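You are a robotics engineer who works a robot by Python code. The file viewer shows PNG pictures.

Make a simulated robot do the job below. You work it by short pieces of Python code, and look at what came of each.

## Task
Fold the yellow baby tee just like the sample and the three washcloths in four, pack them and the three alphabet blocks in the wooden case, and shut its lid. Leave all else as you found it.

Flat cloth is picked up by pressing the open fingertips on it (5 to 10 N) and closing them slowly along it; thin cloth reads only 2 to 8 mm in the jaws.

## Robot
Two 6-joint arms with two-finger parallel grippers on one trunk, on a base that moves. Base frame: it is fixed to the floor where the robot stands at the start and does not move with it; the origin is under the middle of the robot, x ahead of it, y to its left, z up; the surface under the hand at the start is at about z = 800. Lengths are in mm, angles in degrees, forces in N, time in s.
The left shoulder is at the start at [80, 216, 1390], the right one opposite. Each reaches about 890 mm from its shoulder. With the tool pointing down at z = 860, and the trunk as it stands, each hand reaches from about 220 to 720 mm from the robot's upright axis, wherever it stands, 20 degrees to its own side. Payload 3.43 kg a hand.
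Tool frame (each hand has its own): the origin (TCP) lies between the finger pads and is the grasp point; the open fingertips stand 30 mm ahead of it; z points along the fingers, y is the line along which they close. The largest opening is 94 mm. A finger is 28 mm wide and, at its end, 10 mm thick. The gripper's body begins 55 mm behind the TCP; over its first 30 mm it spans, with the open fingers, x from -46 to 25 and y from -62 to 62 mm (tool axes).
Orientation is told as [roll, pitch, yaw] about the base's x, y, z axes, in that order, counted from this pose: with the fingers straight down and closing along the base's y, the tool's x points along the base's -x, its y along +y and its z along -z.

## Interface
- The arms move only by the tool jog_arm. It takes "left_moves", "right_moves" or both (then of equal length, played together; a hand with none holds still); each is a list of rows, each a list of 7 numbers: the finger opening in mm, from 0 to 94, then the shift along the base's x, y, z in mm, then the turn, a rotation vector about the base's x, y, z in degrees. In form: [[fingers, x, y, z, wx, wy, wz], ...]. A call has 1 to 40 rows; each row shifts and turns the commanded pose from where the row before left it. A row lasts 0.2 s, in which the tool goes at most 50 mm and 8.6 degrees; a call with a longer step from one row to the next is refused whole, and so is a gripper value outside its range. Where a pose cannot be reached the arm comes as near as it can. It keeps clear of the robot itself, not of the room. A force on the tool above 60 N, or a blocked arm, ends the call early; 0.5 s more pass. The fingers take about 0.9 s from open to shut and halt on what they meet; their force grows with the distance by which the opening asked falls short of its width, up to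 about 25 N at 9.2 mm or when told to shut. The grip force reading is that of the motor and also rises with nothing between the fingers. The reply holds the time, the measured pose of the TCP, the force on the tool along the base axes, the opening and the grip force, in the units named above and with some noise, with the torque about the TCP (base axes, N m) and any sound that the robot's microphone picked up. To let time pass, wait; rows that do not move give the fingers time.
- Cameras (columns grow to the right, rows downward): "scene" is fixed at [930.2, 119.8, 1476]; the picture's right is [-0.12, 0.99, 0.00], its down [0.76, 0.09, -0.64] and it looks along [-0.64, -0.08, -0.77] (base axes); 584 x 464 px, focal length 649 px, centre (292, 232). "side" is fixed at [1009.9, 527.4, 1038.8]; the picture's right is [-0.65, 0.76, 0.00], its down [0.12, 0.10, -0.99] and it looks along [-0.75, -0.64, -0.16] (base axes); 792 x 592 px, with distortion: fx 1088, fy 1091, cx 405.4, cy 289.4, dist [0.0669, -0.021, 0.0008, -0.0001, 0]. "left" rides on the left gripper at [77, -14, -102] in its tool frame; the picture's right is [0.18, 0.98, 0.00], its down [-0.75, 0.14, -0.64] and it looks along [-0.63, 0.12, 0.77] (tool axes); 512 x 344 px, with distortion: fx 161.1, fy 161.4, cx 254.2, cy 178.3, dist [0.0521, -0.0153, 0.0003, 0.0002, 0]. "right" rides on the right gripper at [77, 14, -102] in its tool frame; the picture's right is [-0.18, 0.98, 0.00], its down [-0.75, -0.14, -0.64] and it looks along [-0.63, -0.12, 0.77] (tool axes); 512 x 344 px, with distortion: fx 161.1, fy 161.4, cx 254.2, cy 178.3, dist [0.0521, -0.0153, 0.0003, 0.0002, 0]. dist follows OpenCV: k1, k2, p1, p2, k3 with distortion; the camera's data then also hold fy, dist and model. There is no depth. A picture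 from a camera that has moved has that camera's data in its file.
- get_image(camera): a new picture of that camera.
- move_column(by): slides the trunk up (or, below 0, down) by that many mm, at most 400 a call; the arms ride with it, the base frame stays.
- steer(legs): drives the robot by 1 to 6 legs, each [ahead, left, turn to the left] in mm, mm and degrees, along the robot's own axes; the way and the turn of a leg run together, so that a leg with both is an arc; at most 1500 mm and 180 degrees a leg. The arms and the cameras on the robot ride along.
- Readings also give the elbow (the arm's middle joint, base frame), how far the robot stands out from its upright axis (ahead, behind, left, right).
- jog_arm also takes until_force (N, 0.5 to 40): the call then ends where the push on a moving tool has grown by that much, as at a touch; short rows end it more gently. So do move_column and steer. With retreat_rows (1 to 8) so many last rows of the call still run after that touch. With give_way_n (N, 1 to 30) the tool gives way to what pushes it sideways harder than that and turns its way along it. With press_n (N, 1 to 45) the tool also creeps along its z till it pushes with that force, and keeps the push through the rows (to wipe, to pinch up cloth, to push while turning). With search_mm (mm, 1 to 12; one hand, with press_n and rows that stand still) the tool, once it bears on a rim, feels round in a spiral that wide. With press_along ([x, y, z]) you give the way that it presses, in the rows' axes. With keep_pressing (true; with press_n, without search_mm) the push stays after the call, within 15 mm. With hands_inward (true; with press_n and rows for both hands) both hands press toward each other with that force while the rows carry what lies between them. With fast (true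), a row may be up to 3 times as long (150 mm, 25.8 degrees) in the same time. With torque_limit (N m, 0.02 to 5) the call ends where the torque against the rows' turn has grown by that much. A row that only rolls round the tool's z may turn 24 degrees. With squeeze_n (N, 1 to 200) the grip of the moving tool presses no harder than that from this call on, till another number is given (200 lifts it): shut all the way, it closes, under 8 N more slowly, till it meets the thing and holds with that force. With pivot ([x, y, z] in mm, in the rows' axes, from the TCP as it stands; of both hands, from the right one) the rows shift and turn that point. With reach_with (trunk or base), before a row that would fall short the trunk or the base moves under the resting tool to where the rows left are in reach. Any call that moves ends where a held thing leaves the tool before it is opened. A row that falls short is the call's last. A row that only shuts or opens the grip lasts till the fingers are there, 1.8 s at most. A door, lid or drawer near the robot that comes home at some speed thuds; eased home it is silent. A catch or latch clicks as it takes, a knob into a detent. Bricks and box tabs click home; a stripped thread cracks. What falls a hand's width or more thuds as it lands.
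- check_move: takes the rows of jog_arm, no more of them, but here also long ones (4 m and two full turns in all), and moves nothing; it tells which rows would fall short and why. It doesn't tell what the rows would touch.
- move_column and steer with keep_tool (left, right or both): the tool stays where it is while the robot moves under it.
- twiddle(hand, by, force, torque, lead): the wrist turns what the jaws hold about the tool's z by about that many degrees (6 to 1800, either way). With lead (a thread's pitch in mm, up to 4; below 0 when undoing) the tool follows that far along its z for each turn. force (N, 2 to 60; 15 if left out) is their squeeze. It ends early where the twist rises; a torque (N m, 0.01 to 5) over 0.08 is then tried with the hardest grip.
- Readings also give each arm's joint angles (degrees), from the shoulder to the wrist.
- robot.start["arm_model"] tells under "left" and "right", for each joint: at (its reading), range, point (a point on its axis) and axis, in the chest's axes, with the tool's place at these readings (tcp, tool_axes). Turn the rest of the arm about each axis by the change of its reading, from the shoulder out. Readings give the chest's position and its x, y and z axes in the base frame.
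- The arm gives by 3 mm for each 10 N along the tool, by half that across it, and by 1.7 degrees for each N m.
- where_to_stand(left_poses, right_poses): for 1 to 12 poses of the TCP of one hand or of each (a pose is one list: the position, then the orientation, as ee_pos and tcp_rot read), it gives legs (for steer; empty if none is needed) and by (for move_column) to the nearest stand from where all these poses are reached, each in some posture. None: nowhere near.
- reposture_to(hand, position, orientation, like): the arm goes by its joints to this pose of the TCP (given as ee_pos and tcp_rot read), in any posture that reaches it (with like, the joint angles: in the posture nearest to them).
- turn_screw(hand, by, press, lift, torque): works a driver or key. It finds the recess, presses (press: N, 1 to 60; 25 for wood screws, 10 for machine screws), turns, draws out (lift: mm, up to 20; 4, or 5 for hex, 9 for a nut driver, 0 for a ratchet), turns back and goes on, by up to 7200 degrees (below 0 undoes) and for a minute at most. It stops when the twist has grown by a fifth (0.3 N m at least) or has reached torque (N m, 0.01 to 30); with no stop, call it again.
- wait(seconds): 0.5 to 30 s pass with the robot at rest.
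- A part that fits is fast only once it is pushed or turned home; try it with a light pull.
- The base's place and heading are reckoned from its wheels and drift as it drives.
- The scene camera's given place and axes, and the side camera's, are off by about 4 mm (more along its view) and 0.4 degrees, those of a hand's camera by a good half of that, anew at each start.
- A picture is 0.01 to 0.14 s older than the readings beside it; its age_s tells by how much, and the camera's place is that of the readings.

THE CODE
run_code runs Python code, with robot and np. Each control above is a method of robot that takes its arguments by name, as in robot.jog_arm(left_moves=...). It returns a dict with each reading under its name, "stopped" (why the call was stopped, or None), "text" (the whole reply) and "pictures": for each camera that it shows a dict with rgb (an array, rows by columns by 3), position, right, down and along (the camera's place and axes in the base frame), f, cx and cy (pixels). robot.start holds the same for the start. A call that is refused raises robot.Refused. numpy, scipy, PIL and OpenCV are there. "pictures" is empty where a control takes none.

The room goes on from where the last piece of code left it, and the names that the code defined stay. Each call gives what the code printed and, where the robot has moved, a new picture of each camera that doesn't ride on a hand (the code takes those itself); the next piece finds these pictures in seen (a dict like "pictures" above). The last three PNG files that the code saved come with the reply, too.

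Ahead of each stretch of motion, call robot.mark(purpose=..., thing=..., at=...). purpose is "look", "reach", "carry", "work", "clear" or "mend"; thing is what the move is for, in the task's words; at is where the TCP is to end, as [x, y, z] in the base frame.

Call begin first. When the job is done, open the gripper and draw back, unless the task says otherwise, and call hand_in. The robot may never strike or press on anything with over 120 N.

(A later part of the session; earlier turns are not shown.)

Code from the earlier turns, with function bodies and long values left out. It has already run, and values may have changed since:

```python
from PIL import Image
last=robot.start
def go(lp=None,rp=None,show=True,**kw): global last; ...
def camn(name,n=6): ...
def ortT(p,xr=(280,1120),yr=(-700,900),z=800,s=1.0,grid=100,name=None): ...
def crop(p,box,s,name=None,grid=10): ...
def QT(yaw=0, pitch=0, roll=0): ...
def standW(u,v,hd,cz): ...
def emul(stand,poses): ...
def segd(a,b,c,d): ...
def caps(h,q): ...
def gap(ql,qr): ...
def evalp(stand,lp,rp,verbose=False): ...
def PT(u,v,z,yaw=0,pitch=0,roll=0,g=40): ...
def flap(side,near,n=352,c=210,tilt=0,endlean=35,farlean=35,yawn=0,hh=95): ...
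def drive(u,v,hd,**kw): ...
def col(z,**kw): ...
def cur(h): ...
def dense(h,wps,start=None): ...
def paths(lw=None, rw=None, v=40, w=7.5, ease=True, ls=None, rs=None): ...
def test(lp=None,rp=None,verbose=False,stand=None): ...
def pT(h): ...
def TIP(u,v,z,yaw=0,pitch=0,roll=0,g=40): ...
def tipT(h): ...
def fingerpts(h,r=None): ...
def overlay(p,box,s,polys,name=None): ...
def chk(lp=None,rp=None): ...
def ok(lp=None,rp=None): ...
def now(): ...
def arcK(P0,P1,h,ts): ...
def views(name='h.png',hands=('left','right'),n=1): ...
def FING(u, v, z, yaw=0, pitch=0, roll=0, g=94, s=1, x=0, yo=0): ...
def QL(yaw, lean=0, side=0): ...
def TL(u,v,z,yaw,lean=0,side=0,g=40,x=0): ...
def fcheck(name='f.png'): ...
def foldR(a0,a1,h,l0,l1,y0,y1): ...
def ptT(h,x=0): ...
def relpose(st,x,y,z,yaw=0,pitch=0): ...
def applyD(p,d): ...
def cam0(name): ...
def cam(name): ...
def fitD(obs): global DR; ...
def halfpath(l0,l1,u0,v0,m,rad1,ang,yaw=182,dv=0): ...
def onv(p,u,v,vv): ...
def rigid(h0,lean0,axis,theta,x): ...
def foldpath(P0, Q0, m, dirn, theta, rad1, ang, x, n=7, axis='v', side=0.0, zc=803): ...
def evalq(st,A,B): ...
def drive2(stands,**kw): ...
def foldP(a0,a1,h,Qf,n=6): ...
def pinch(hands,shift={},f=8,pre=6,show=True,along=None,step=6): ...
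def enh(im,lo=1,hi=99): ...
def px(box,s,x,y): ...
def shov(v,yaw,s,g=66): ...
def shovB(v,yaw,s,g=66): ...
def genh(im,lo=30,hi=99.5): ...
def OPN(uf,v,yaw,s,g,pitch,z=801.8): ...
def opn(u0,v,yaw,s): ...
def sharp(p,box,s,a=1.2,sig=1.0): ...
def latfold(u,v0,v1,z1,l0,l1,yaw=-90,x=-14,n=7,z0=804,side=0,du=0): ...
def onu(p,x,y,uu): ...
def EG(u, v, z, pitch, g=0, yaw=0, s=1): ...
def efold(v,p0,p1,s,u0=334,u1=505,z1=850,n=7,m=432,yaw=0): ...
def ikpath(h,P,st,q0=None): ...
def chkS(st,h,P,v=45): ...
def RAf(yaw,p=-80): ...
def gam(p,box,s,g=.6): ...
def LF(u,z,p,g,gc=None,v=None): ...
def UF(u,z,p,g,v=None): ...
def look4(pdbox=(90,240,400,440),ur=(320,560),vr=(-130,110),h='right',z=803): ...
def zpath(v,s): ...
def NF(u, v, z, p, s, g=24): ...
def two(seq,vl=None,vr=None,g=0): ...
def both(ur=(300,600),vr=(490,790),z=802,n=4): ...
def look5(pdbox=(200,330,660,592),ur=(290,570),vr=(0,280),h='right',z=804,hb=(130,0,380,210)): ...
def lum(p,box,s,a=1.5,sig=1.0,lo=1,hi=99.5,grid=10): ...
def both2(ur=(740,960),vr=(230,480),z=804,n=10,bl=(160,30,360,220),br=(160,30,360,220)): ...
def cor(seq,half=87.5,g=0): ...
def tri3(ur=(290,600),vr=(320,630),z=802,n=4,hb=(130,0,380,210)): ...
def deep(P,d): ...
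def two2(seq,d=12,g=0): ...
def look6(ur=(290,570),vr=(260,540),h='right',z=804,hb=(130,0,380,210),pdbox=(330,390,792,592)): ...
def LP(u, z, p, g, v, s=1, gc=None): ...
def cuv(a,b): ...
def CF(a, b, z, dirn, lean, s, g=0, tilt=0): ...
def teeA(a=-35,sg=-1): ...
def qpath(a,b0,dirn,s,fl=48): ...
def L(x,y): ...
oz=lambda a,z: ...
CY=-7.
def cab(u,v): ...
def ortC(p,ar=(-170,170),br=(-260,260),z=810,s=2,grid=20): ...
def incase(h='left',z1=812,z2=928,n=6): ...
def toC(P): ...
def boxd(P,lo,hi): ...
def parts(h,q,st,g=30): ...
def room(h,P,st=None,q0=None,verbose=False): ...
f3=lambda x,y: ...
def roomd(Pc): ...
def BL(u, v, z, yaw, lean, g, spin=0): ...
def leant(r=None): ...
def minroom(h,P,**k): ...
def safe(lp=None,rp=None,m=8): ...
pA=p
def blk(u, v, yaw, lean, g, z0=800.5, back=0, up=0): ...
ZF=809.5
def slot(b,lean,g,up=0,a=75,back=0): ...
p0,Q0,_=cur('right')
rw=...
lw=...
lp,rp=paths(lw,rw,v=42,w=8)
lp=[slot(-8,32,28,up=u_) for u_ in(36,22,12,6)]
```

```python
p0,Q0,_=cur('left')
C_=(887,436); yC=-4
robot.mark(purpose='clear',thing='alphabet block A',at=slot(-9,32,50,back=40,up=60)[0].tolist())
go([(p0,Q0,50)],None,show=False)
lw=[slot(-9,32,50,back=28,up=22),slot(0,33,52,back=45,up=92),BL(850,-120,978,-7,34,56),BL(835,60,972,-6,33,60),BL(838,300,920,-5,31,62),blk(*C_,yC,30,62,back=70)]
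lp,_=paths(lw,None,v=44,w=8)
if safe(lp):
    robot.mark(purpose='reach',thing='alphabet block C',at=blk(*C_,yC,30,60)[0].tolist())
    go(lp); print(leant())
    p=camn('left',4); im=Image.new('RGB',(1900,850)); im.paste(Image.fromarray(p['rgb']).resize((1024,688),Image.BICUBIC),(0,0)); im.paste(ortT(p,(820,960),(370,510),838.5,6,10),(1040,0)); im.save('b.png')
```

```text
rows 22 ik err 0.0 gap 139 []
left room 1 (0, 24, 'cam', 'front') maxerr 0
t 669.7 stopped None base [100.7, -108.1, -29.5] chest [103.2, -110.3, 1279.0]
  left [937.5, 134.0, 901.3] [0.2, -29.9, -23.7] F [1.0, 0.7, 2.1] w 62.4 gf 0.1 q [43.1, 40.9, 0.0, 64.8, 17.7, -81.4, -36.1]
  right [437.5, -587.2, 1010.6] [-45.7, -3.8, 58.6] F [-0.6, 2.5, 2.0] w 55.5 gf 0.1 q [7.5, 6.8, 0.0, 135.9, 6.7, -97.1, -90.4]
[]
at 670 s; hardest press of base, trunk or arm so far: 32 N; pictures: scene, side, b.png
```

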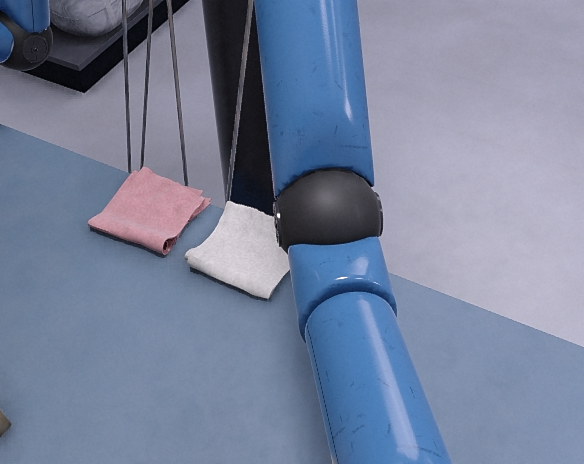

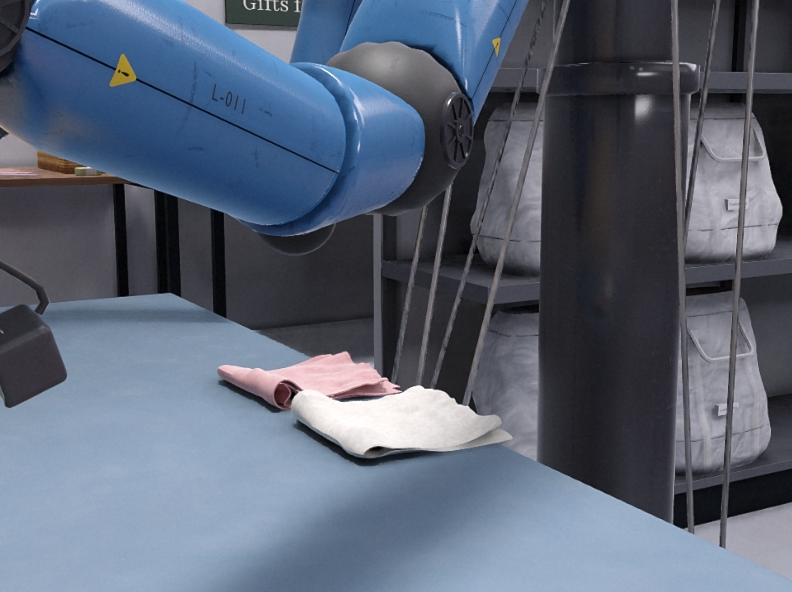

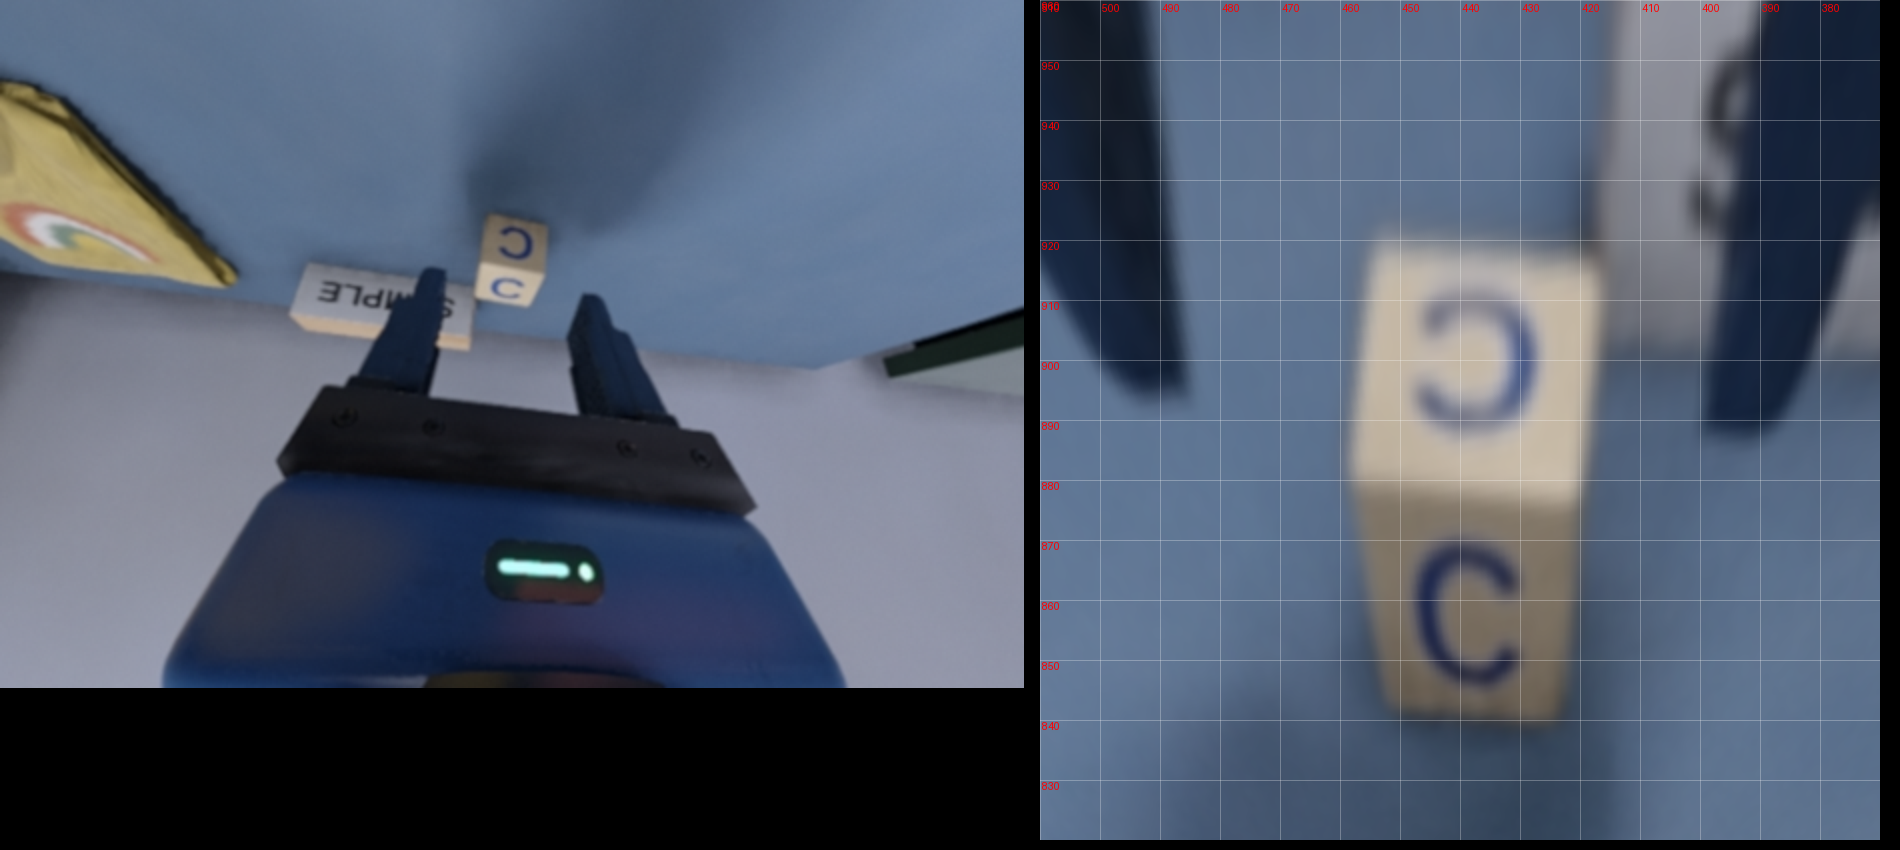

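```python
C_=(897,437.5); yC=-5
lp=[blk(*C_,yC,31,60,back=52),blk(*C_,yC,32,58,back=30),blk(*C_,yC,32,58,back=11),blk(*C_,yC,32,58,back=2),blk(*C_,yC,32,56),blk(*C_,yC,32,28)]
if safe(lp):
    go(lp,None,squeeze_n=16)
    if 36<last['left_grip_width']<47:
        lw=[BL(888,432,865,-5,32,28),BL(862,320,935,-6,33,28),BL(850,120,982,-7,34,28),BL(855,-60,982,-7,33,28),slot(90,33,28,up=130,a=55)]
        lp,_=paths(lw,None,v=44,w=8)
        if safe(lp):
            robot.mark(purpose='carry',thing='alphabet block C',at=slot(48,32,28)[0].tolist())
            go(lp); print(leant())
            pG2=incase('left',810,848)
```

```text
rows 6 ik err 0.0 gap 321 []
left room 4 (0, 63, 'cam', 'table') maxerr 0
t 672.2 stopped None base [100.8, -108.1, -29.5] chest [103.2, -110.2, 1279.0]
  left [979.3, 118.6, 840.5] [0.3, -32.0, -24.8] F [0.9, -0.2, 1.0] w 43.5 gf 15.0 q [41.3, 49.5, 0.0, 36.9, 20.8, -61.2, -42.4]
  right [437.6, -587.1, 1010.7] [-45.8, -3.8, 58.6] F [0.8, 2.8, 1.5] w 55.5 gf 0.1 q [7.5, 6.8, 0.0, 135.9, 6.7, -97.1, -90.4]
rows 17 ik err 0.0 gap 222 []
left room 13 (0, 41, 'fing', 'lwall') maxerr 0
t 674.2 stopped stopped in row 8 (left hand): the held thing left the tool; the commanded pose is now the measured one base [100.7, -108.1, -29.5] chest [103.7, -109.6, 1278.9]
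  left [868.1, -55.8, 987.3] [0.4, -33.3, -26.2] F [1.6, 0.7, -0.4] w 27.6 gf 0.0 q [24.1, 31.1, 0.0, 97.9, 10.9, -97.1, -16.2]
  right [438.0, -586.6, 1010.8] [-45.7, -3.7, 58.6] F [0.4, 0.9, 1.7] w 55.5 gf 0.0 q [7.5, 6.8, 0.0, 135.9, 6.7, -97.1, -90.4]
[]
at 674 s; hardest press of base, trunk or arm so far: 32 N; pictures: scene, side, a.png
```

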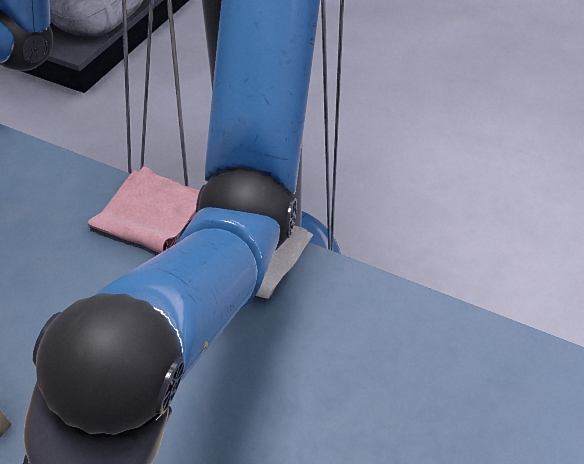

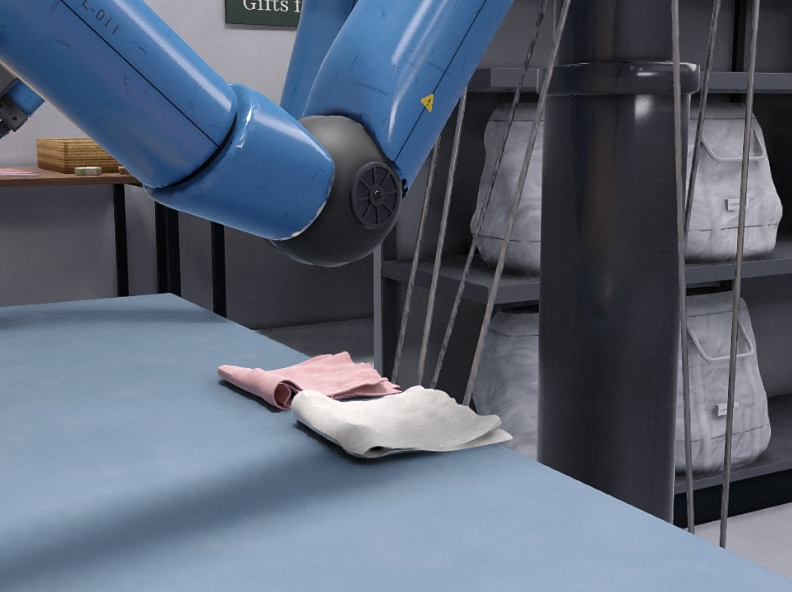

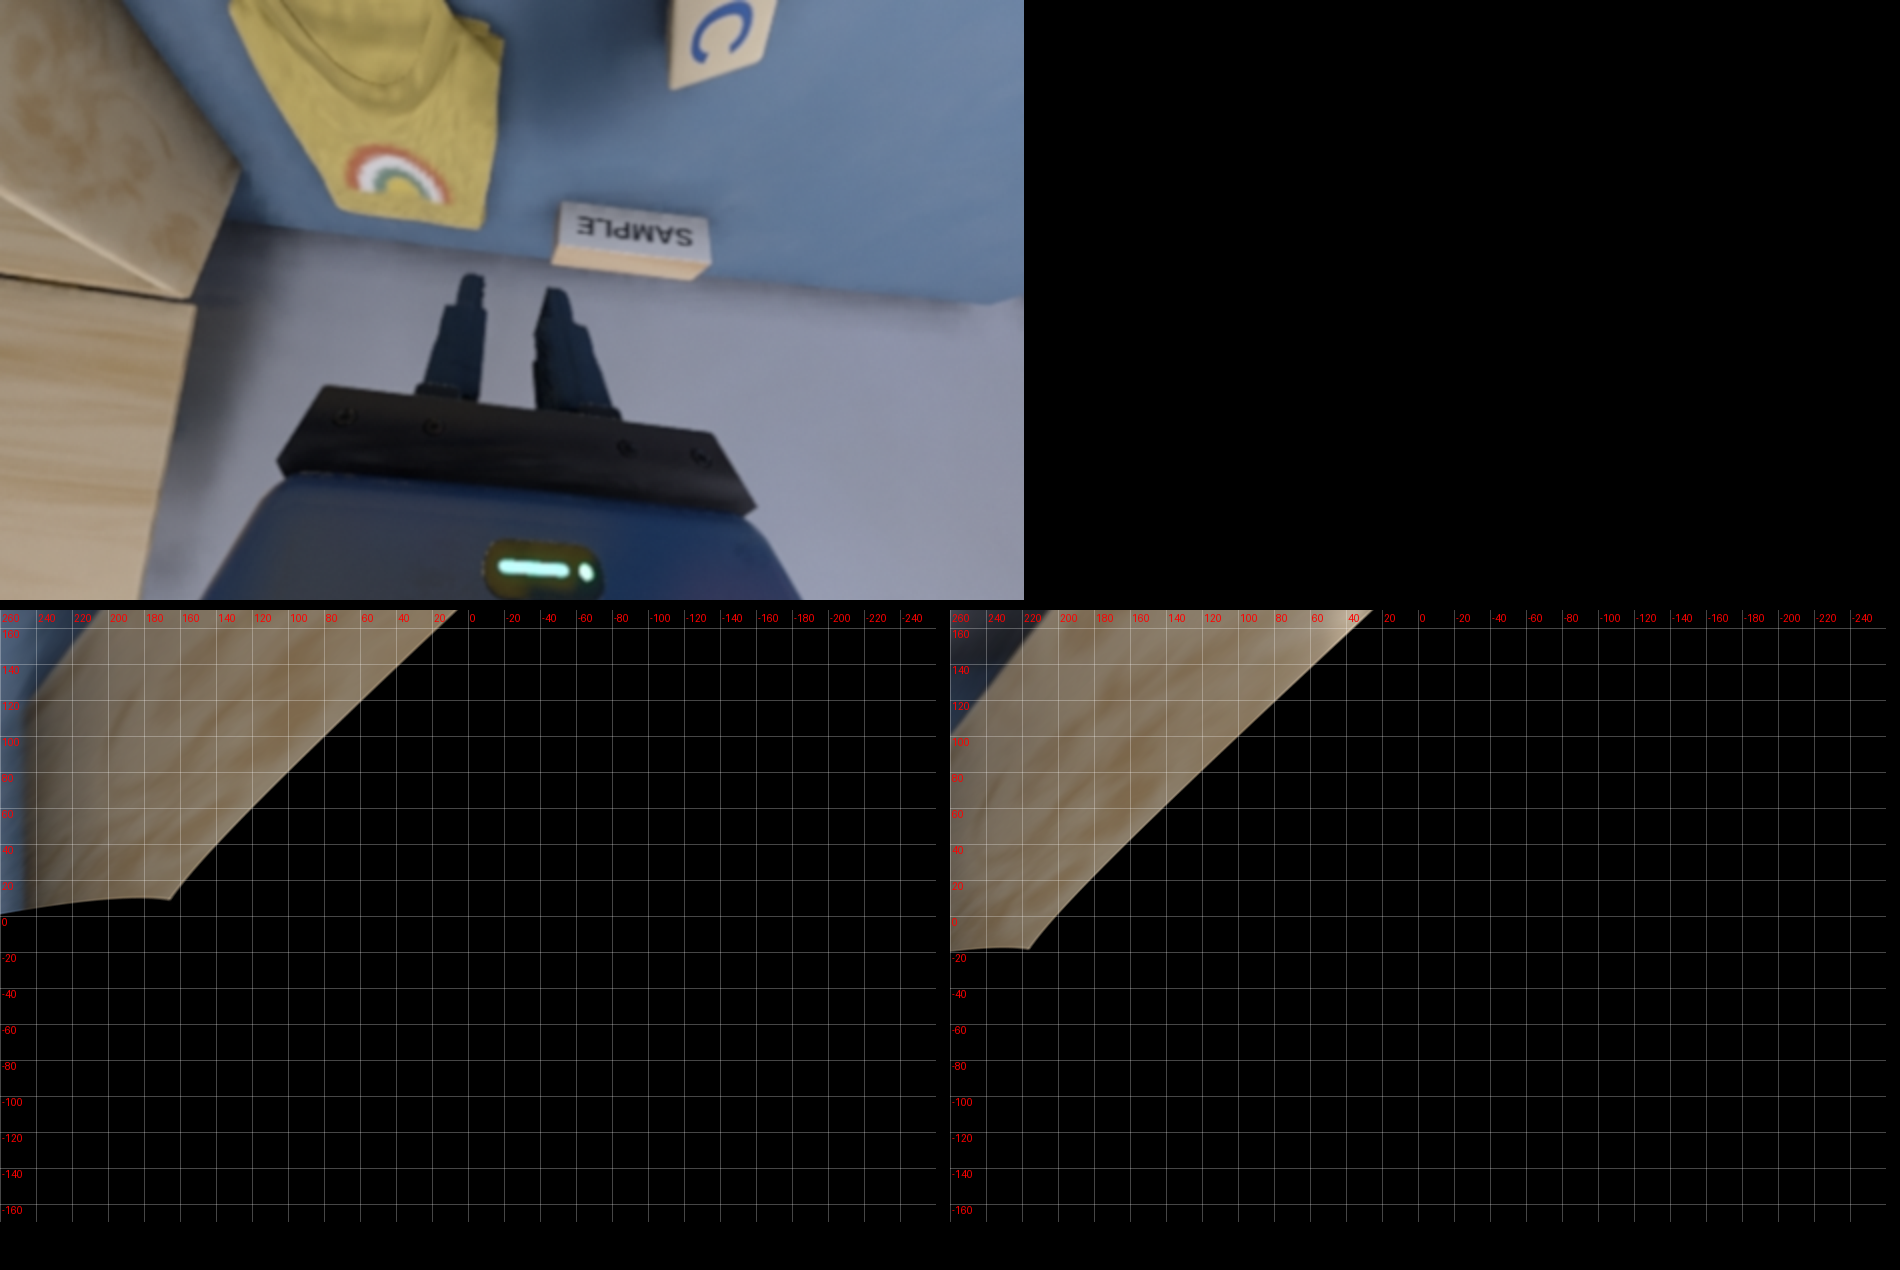

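```python
print(last['text'])
p=camn('left',6); pC=p
im=Image.new('RGB',(1900,1400)); im.paste(Image.fromarray(p['rgb']).resize((1024,688),Image.BICUBIC),(0,0)); im.paste(ortT(p,(700,1020),(40,440),838.5,2.1,20),(1040,0))
im.paste(ortT(p,(760,1020),(40,340),815,2.6,20),(0,700)); im.paste(ortT(pA,(760,1020),(40,340),815,2.6,20),(900,700)); im.save('b.png')
crop(p,(200,125,320,215),12,None,0).save('a.png')
```

```text
t: 674.2
left_ee_pos: [868.1, -55.8, 987.3]
left_tcp_rot: [0.4, -33.3, -26.2]
left_wrist_force: [1.6, 0.7, -0.4]
left_moment: [-0.11, 0.02, -0.01]
left_grip_width: 27.6
left_gripper_force: 0.0
left_joint angles: [24.1, 31.1, 0.0, 97.9, 10.9, -97.1, -16.2]
left_elbow: [497.0, 17.0, 988.0]
right_ee_pos: [438.0, -586.6, 1010.8]
right_tcp_rot: [-45.7, -3.7, 58.6]
right_wrist_force: [0.4, 0.9, 1.7]
right_moment: [0.06, 0.34, -0.12]
right_grip_width: 55.5
right_gripper_force: 0.0
right_joint angles: [7.5, 6.8, 0.0, 135.9, 6.7, -97.1, -90.4]
right_elbow: [130.0, -385.0, 924.0]
left joints allow a turn about the tool's z of: [150.0, -180.0]
trunk travel left (down, up): [-610.0, 230.0]
robot x, y, heading: [100.7, -108.1, -29.5]
stands out: [670.0, 400.0, 470.0, 360.0]
chest position: [103.7, -109.6, 1278.9]
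chest axes: [[0.8702, -0.4927, -0.0002], [0.4927, 0.8702, -0.0007], [0.0005, 0.0005, 1.0]]
hardest press of base, trunk or arm so far: 32 N
stops so far: 1
stopped in row 8 (left hand): the held thing left the tool; the commanded pose is now the measured one
at 674 s; hardest press of base, trunk or arm so far: 32 N; pictures: b.png, a.png
```

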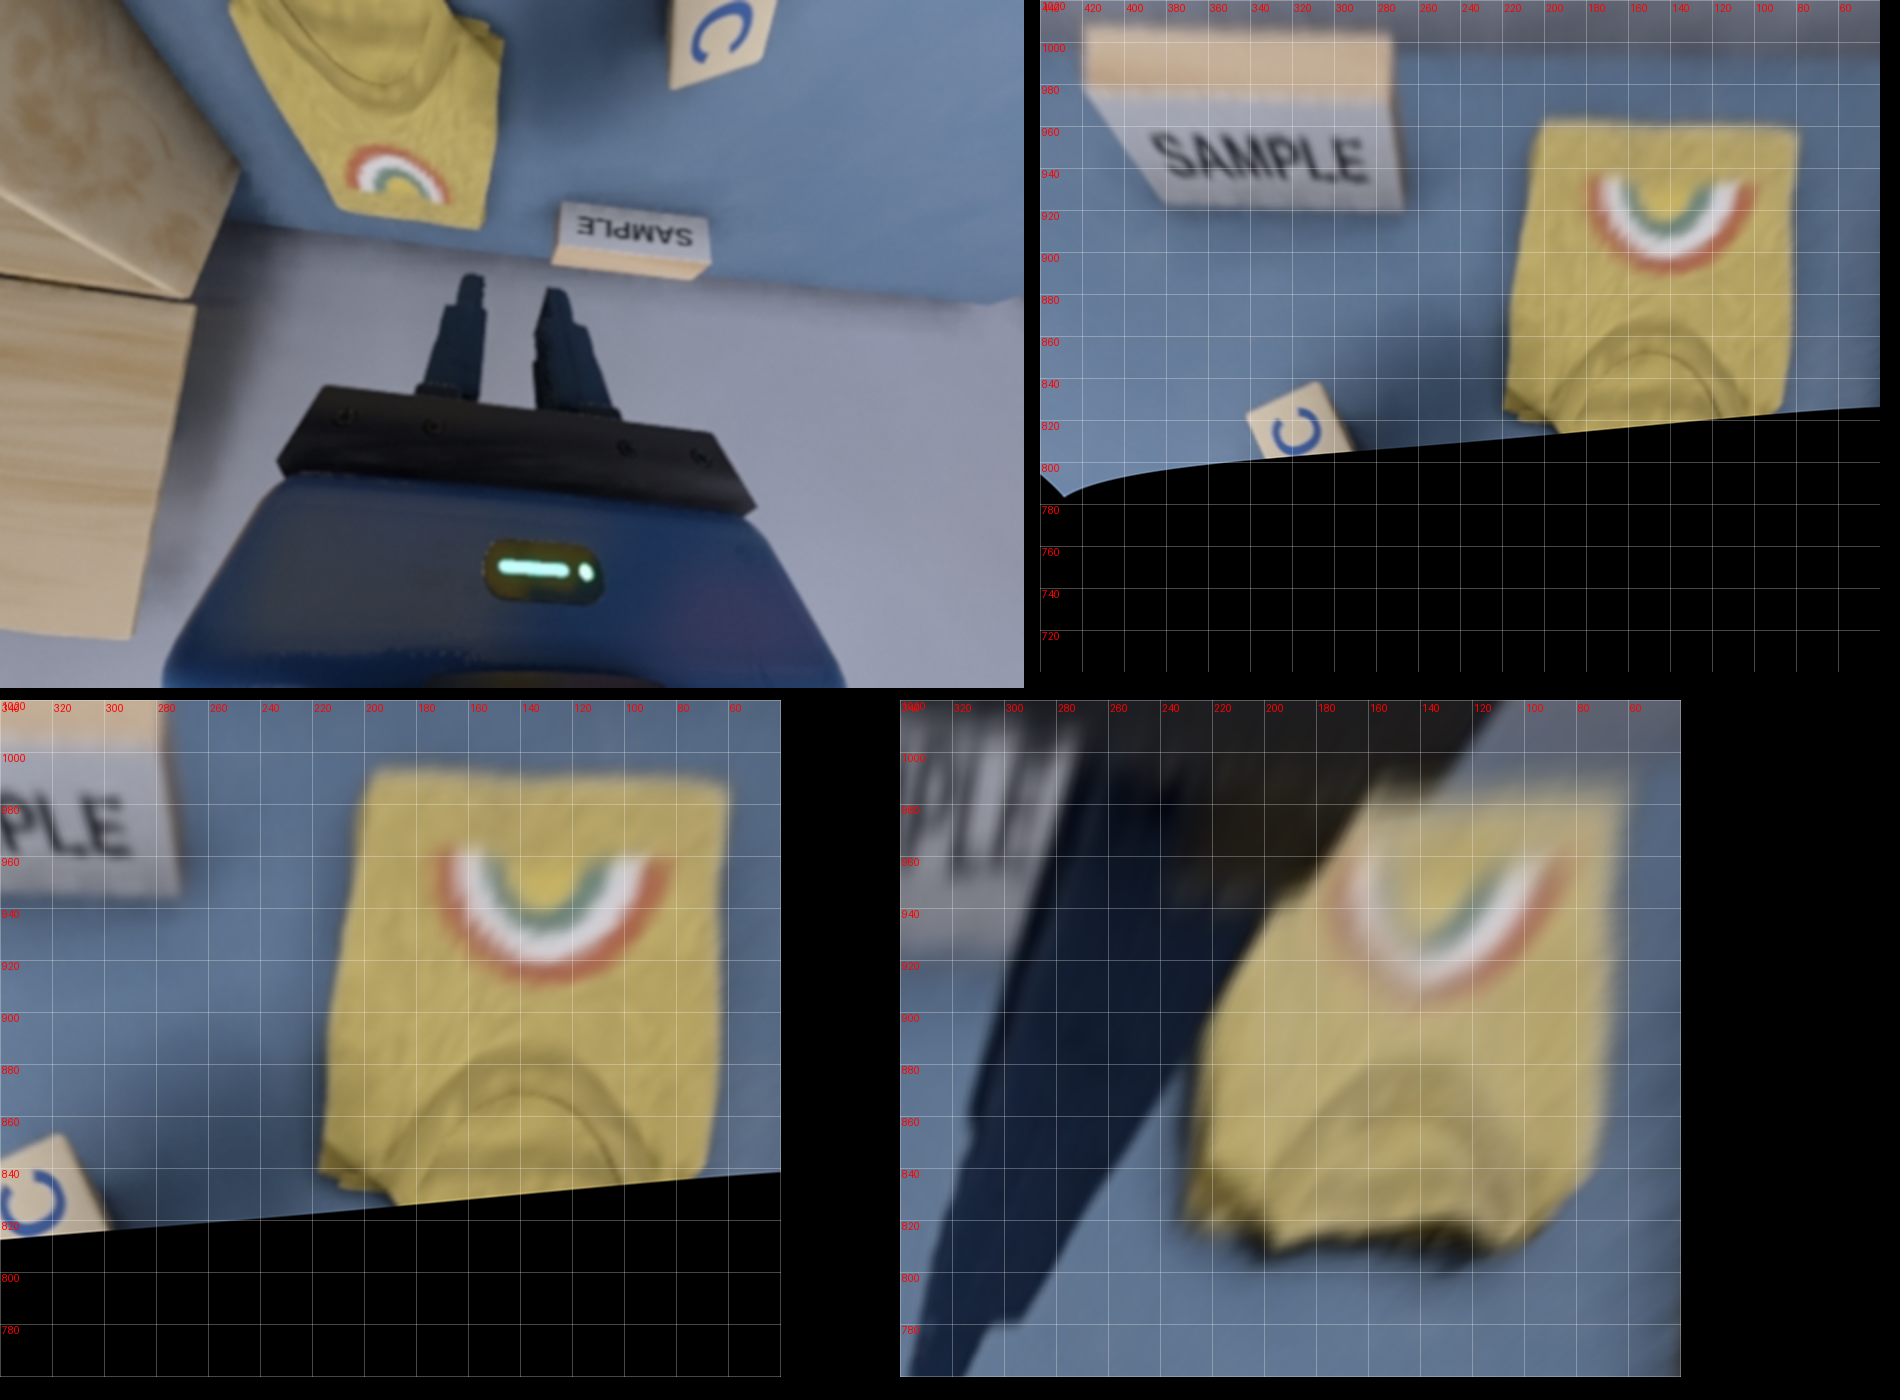

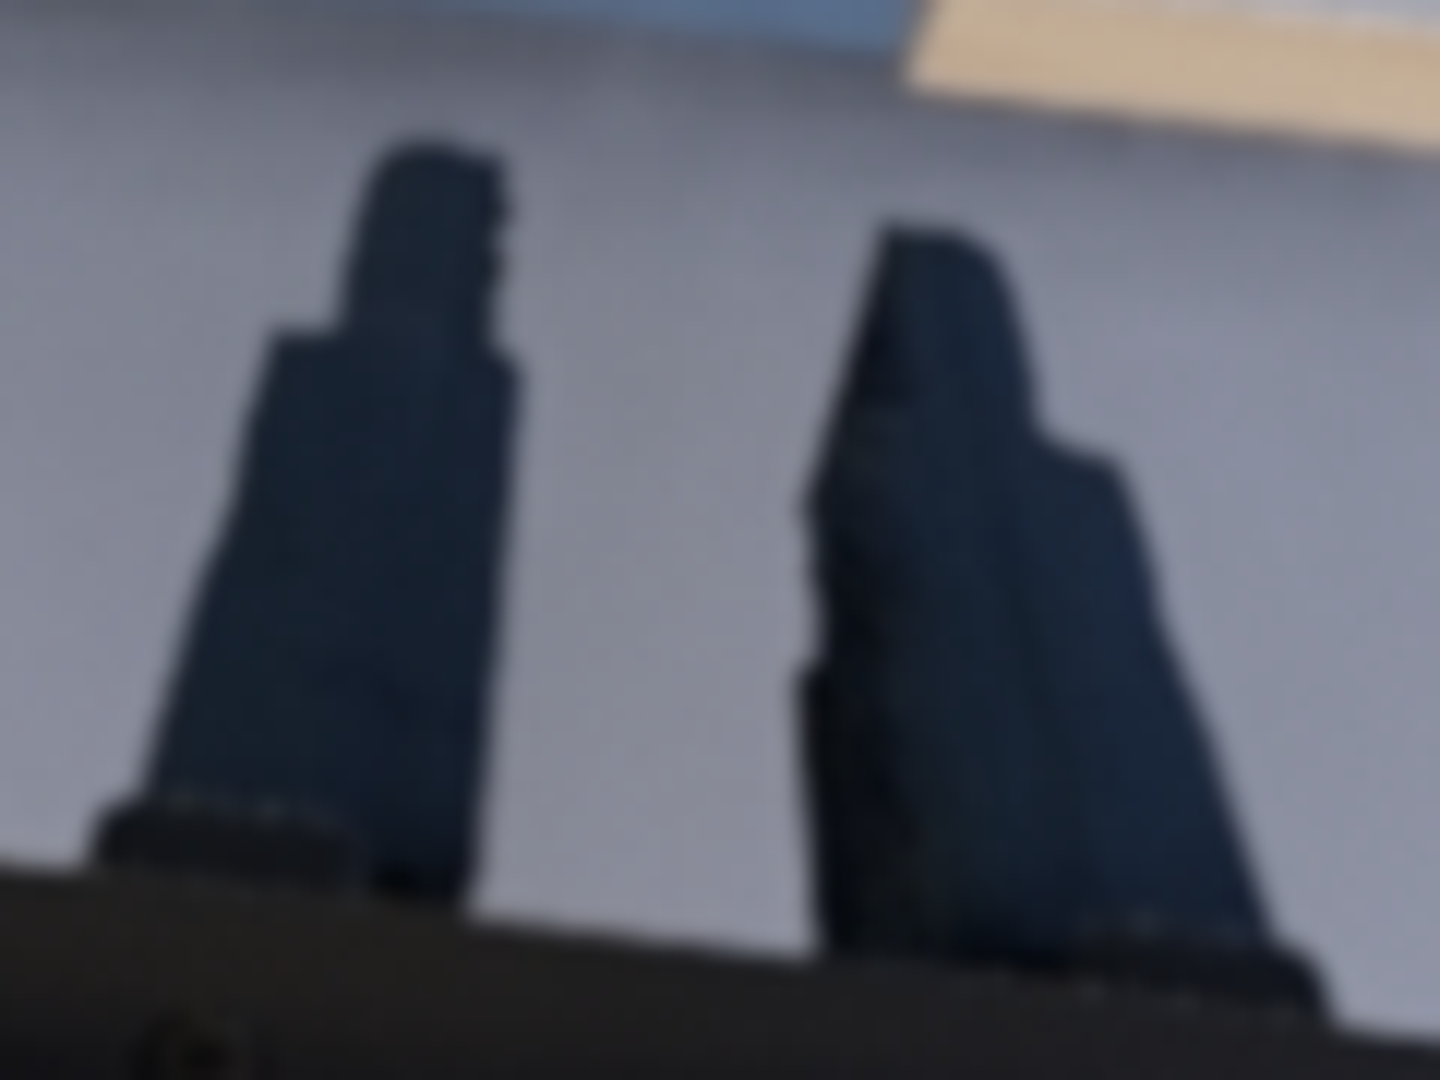

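```python
def blk2(u,v,yaw,lean,g,z0=800.5,back=0,up=0):
    d=np.array([np.cos(np.radians(yaw)),np.sin(np.radians(yaw))]); t=-1-back*np.sin(np.radians(lean))
    return BL(u+d[0]*t,v+d[1]*t,z0+17.5+back*np.cos(np.radians(lean))+up,yaw,lean,g)
C_=(813,317); yC=24
lw=[BL(800,268,925,8,32,50),blk2(*C_,yC,30,62,back=62)]
lp,_=paths(lw,None,v=36,w=7.5)
if safe(lp):
    robot.mark(purpose='mend',thing='alphabet block C',at=blk2(*C_,yC,30,60)[0].tolist())
    go(lp); print(leant())
    p=camn('left',4); im=Image.new('RGB',(1900,850)); im.paste(Image.fromarray(p['rgb']).resize((1024,688),Image.BICUBIC),(0,0)); im.paste(ortT(p,(740,880),(250,390),838.5,6,10),(1040,0)); im.save('b.png')
```

```text
rows 6 ik err 0.0 gap 321 []
left room 5 (0, 92, 'upper', 'table') maxerr 0
t 676.2 stopped None base [100.7, -108.1, -29.5] chest [103.2, -110.3, 1278.9]
  left [824.7, 23.4, 898.1] [0.0, -30.0, 4.4] F [0.4, -0.1, 0.5] w 62.7 gf 0.1 q [26.6, 18.7, 0.0, 101.6, -3.7, -90.5, 6.3]
  right [437.6, -587.2, 1010.6] [-45.7, -3.8, 58.6] F [-0.1, 0.4, 1.7] w 55.5 gf 0.1 q [7.5, 6.8, 0.0, 135.9, 6.7, -97.1, -90.4]
[]
at 676 s; hardest press of base, trunk or arm so far: 32 N; pictures: scene, side, b.png
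```

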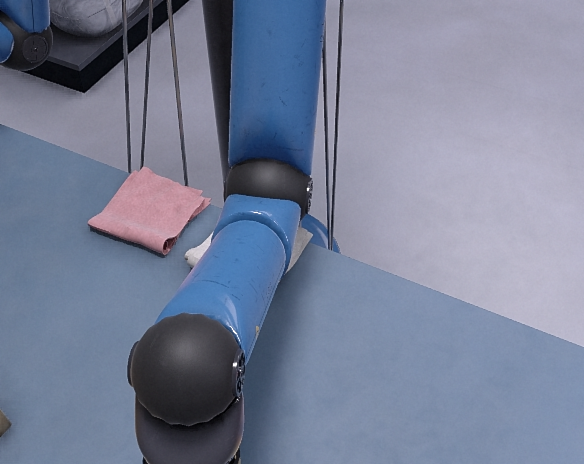

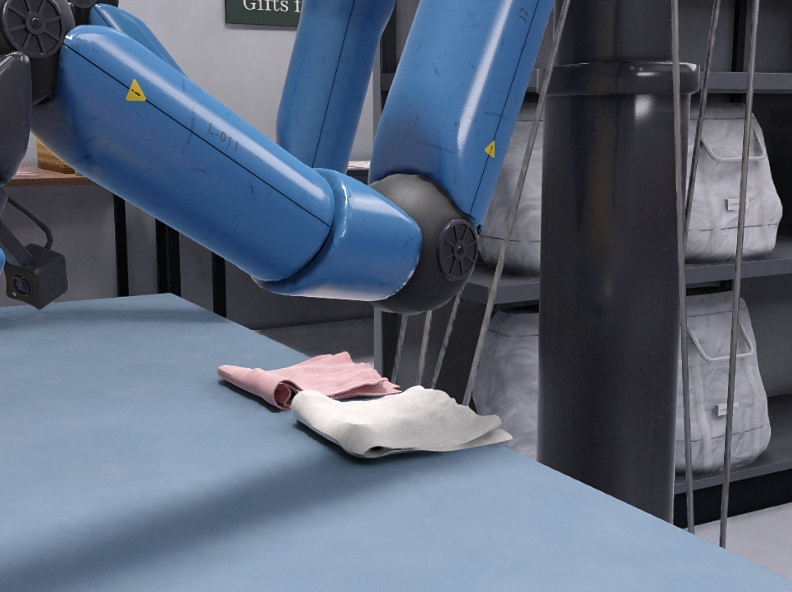

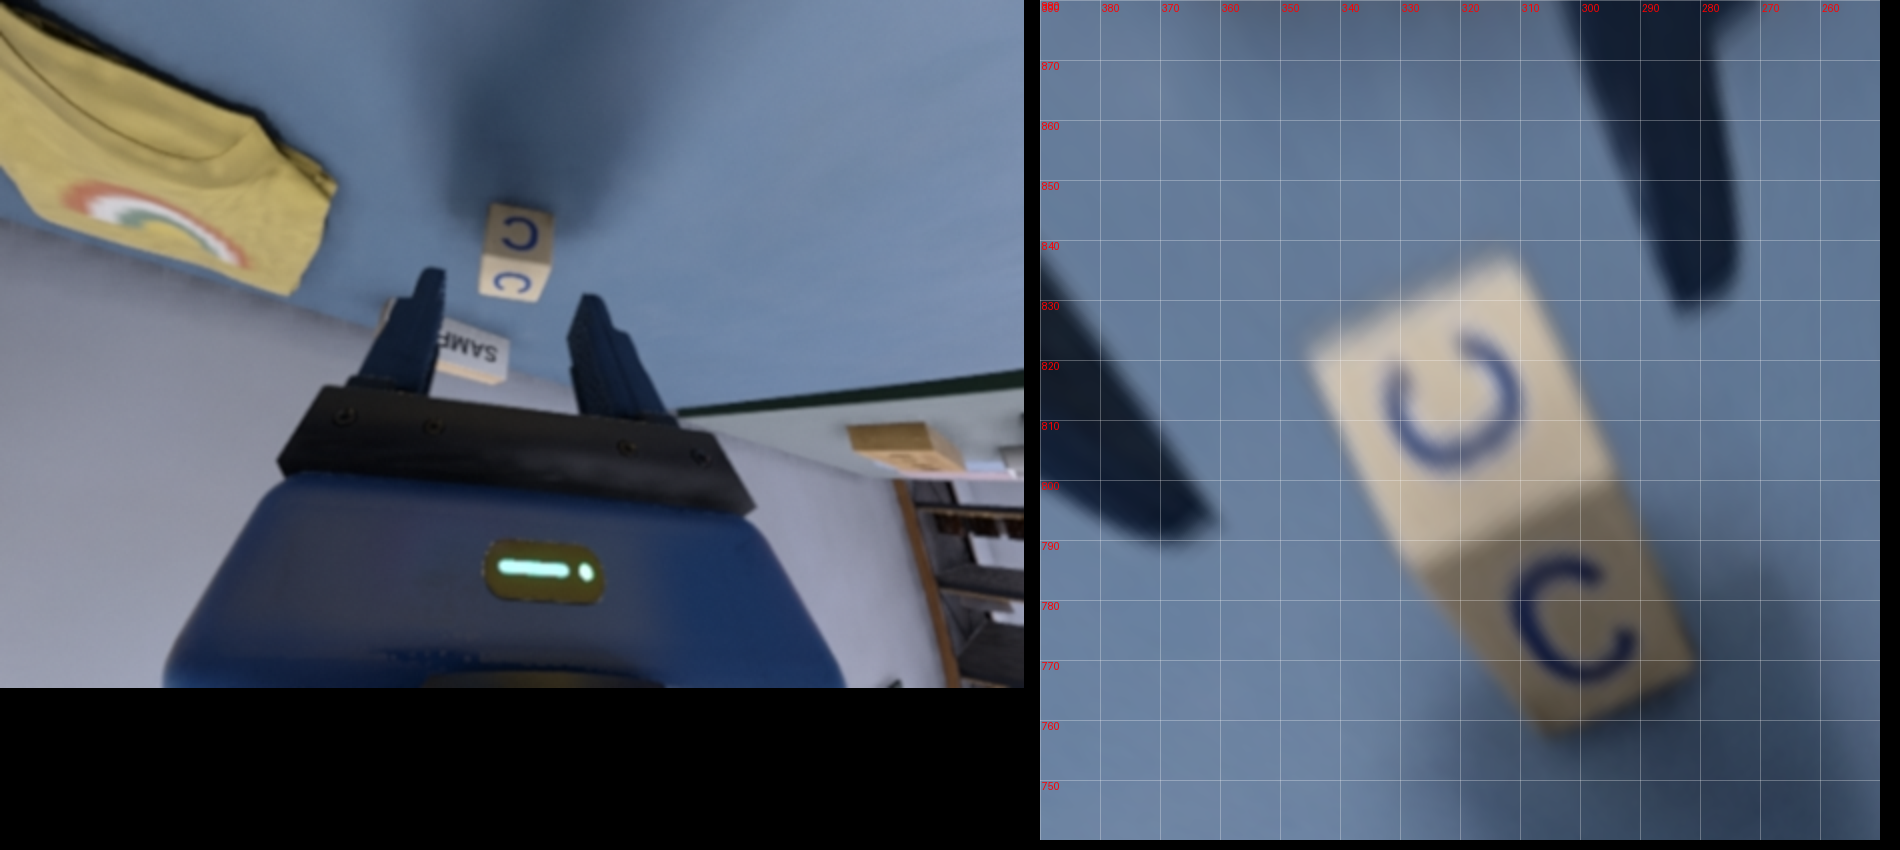

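```python
C_=(811,319); yC=24.5
lp=[blk2(*C_,yC,30,60,back=45),blk2(*C_,yC,30,58,back=25),blk2(*C_,yC,30,58,back=9),blk2(*C_,yC,30,58,back=1),blk2(*C_,yC,30,56),blk2(*C_,yC,30,26)]
if safe(lp):
    go(lp,None,squeeze_n=20)
    crop(camn('left',3),(190,100,330,215),8,None,0).save('a.png')
```

```text
rows 6 ik err 0.0 gap 321 []
left room 3 (0, 71, 'cam', 'table') maxerr 0
t 678.9 stopped None base [100.7, -108.1, -29.5] chest [103.4, -110.2, 1278.9]
  left [854.9, 28.1, 844.6] [0.0, -29.8, 4.9] F [0.4, 1.6, -1.5] w 39.3 gf 20.2 q [27.3, 20.7, 0.0, 88.6, -3.7, -79.6, 6.9]
  right [437.7, -587.2, 1010.6] [-45.7, -3.8, 58.6] F [-0.2, 1.1, 1.3] w 55.5 gf 0.1 q [7.5, 6.8, 0.0, 135.9, 6.7, -97.1, -90.4]
at 679 s; hardest press of base, trunk or arm so far: 32 N; pictures: scene, side, a.png
```

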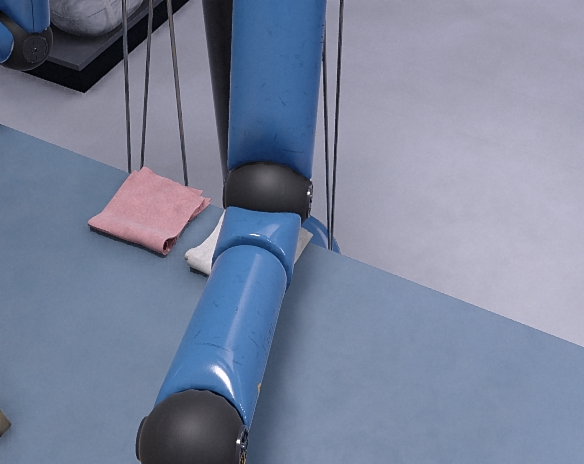

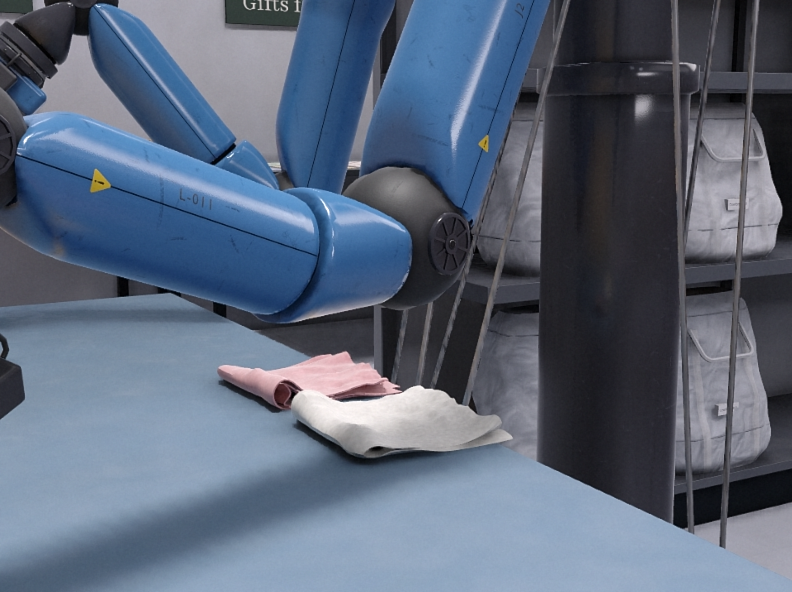

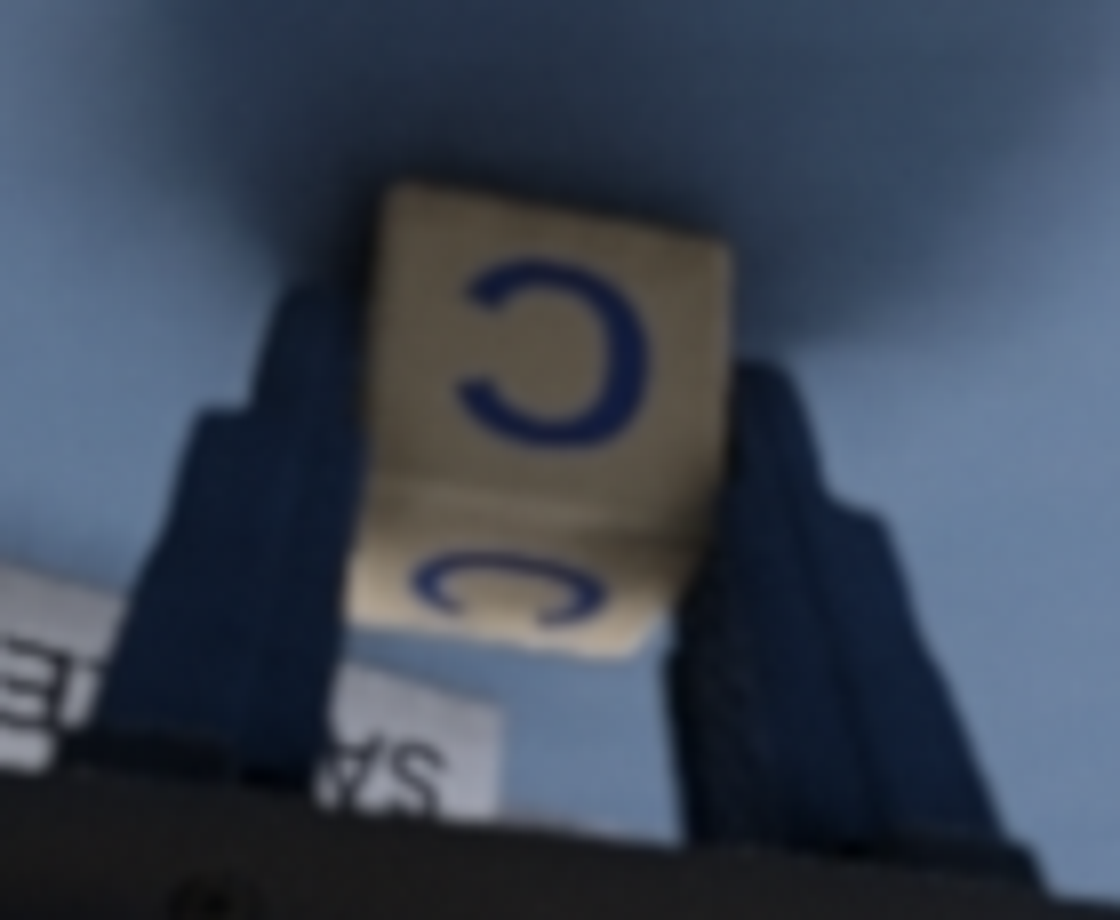

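```python
def slot2(b,lean,g,up=0,a=77,back=0): return blk2(*cuv(a,b),CY,lean,g,z0=ZF,up=up,back=back)
lw=[BL(808,308,875,20,31,26),BL(815,220,945,10,32,26),BL(835,80,984,0,33,26),BL(850,-60,984,-6,32,26),slot2(85,31,26,up=125,a=58)]
lp,_=paths(lw,None,v=38,w=7.5)
if safe(lp):
    robot.mark(purpose='carry',thing='alphabet block C',at=slot2(48,30,26)[0].tolist())
    go(lp); print(leant())
    pG2=incase('left',810,848)
```

```text
rows 16 ik err 0.0 gap 220 []
left room 10 (0, 42, 'fing', 'lwall') maxerr 0
t 682.6 stopped None base [100.7, -108.1, -29.5] chest [103.4, -110.1, 1278.9]
  left [757.7, -438.5, 978.2] [0.3, -31.2, -26.8] F [0.8, 0.7, -1.7] w 39.3 gf 19.6 q [-18.8, 43.5, 0.0, 73.7, -11.3, -87.9, 19.1]
  right [437.7, -587.1, 1010.6] [-45.7, -3.7, 58.6] F [0.3, 1.1, 1.7] w 55.5 gf 0.1 q [7.5, 6.8, 0.0, 135.9, 6.7, -97.1, -90.4]
[]
at 683 s; hardest press of base, trunk or arm so far: 32 N; pictures: scene, side, a.png
```

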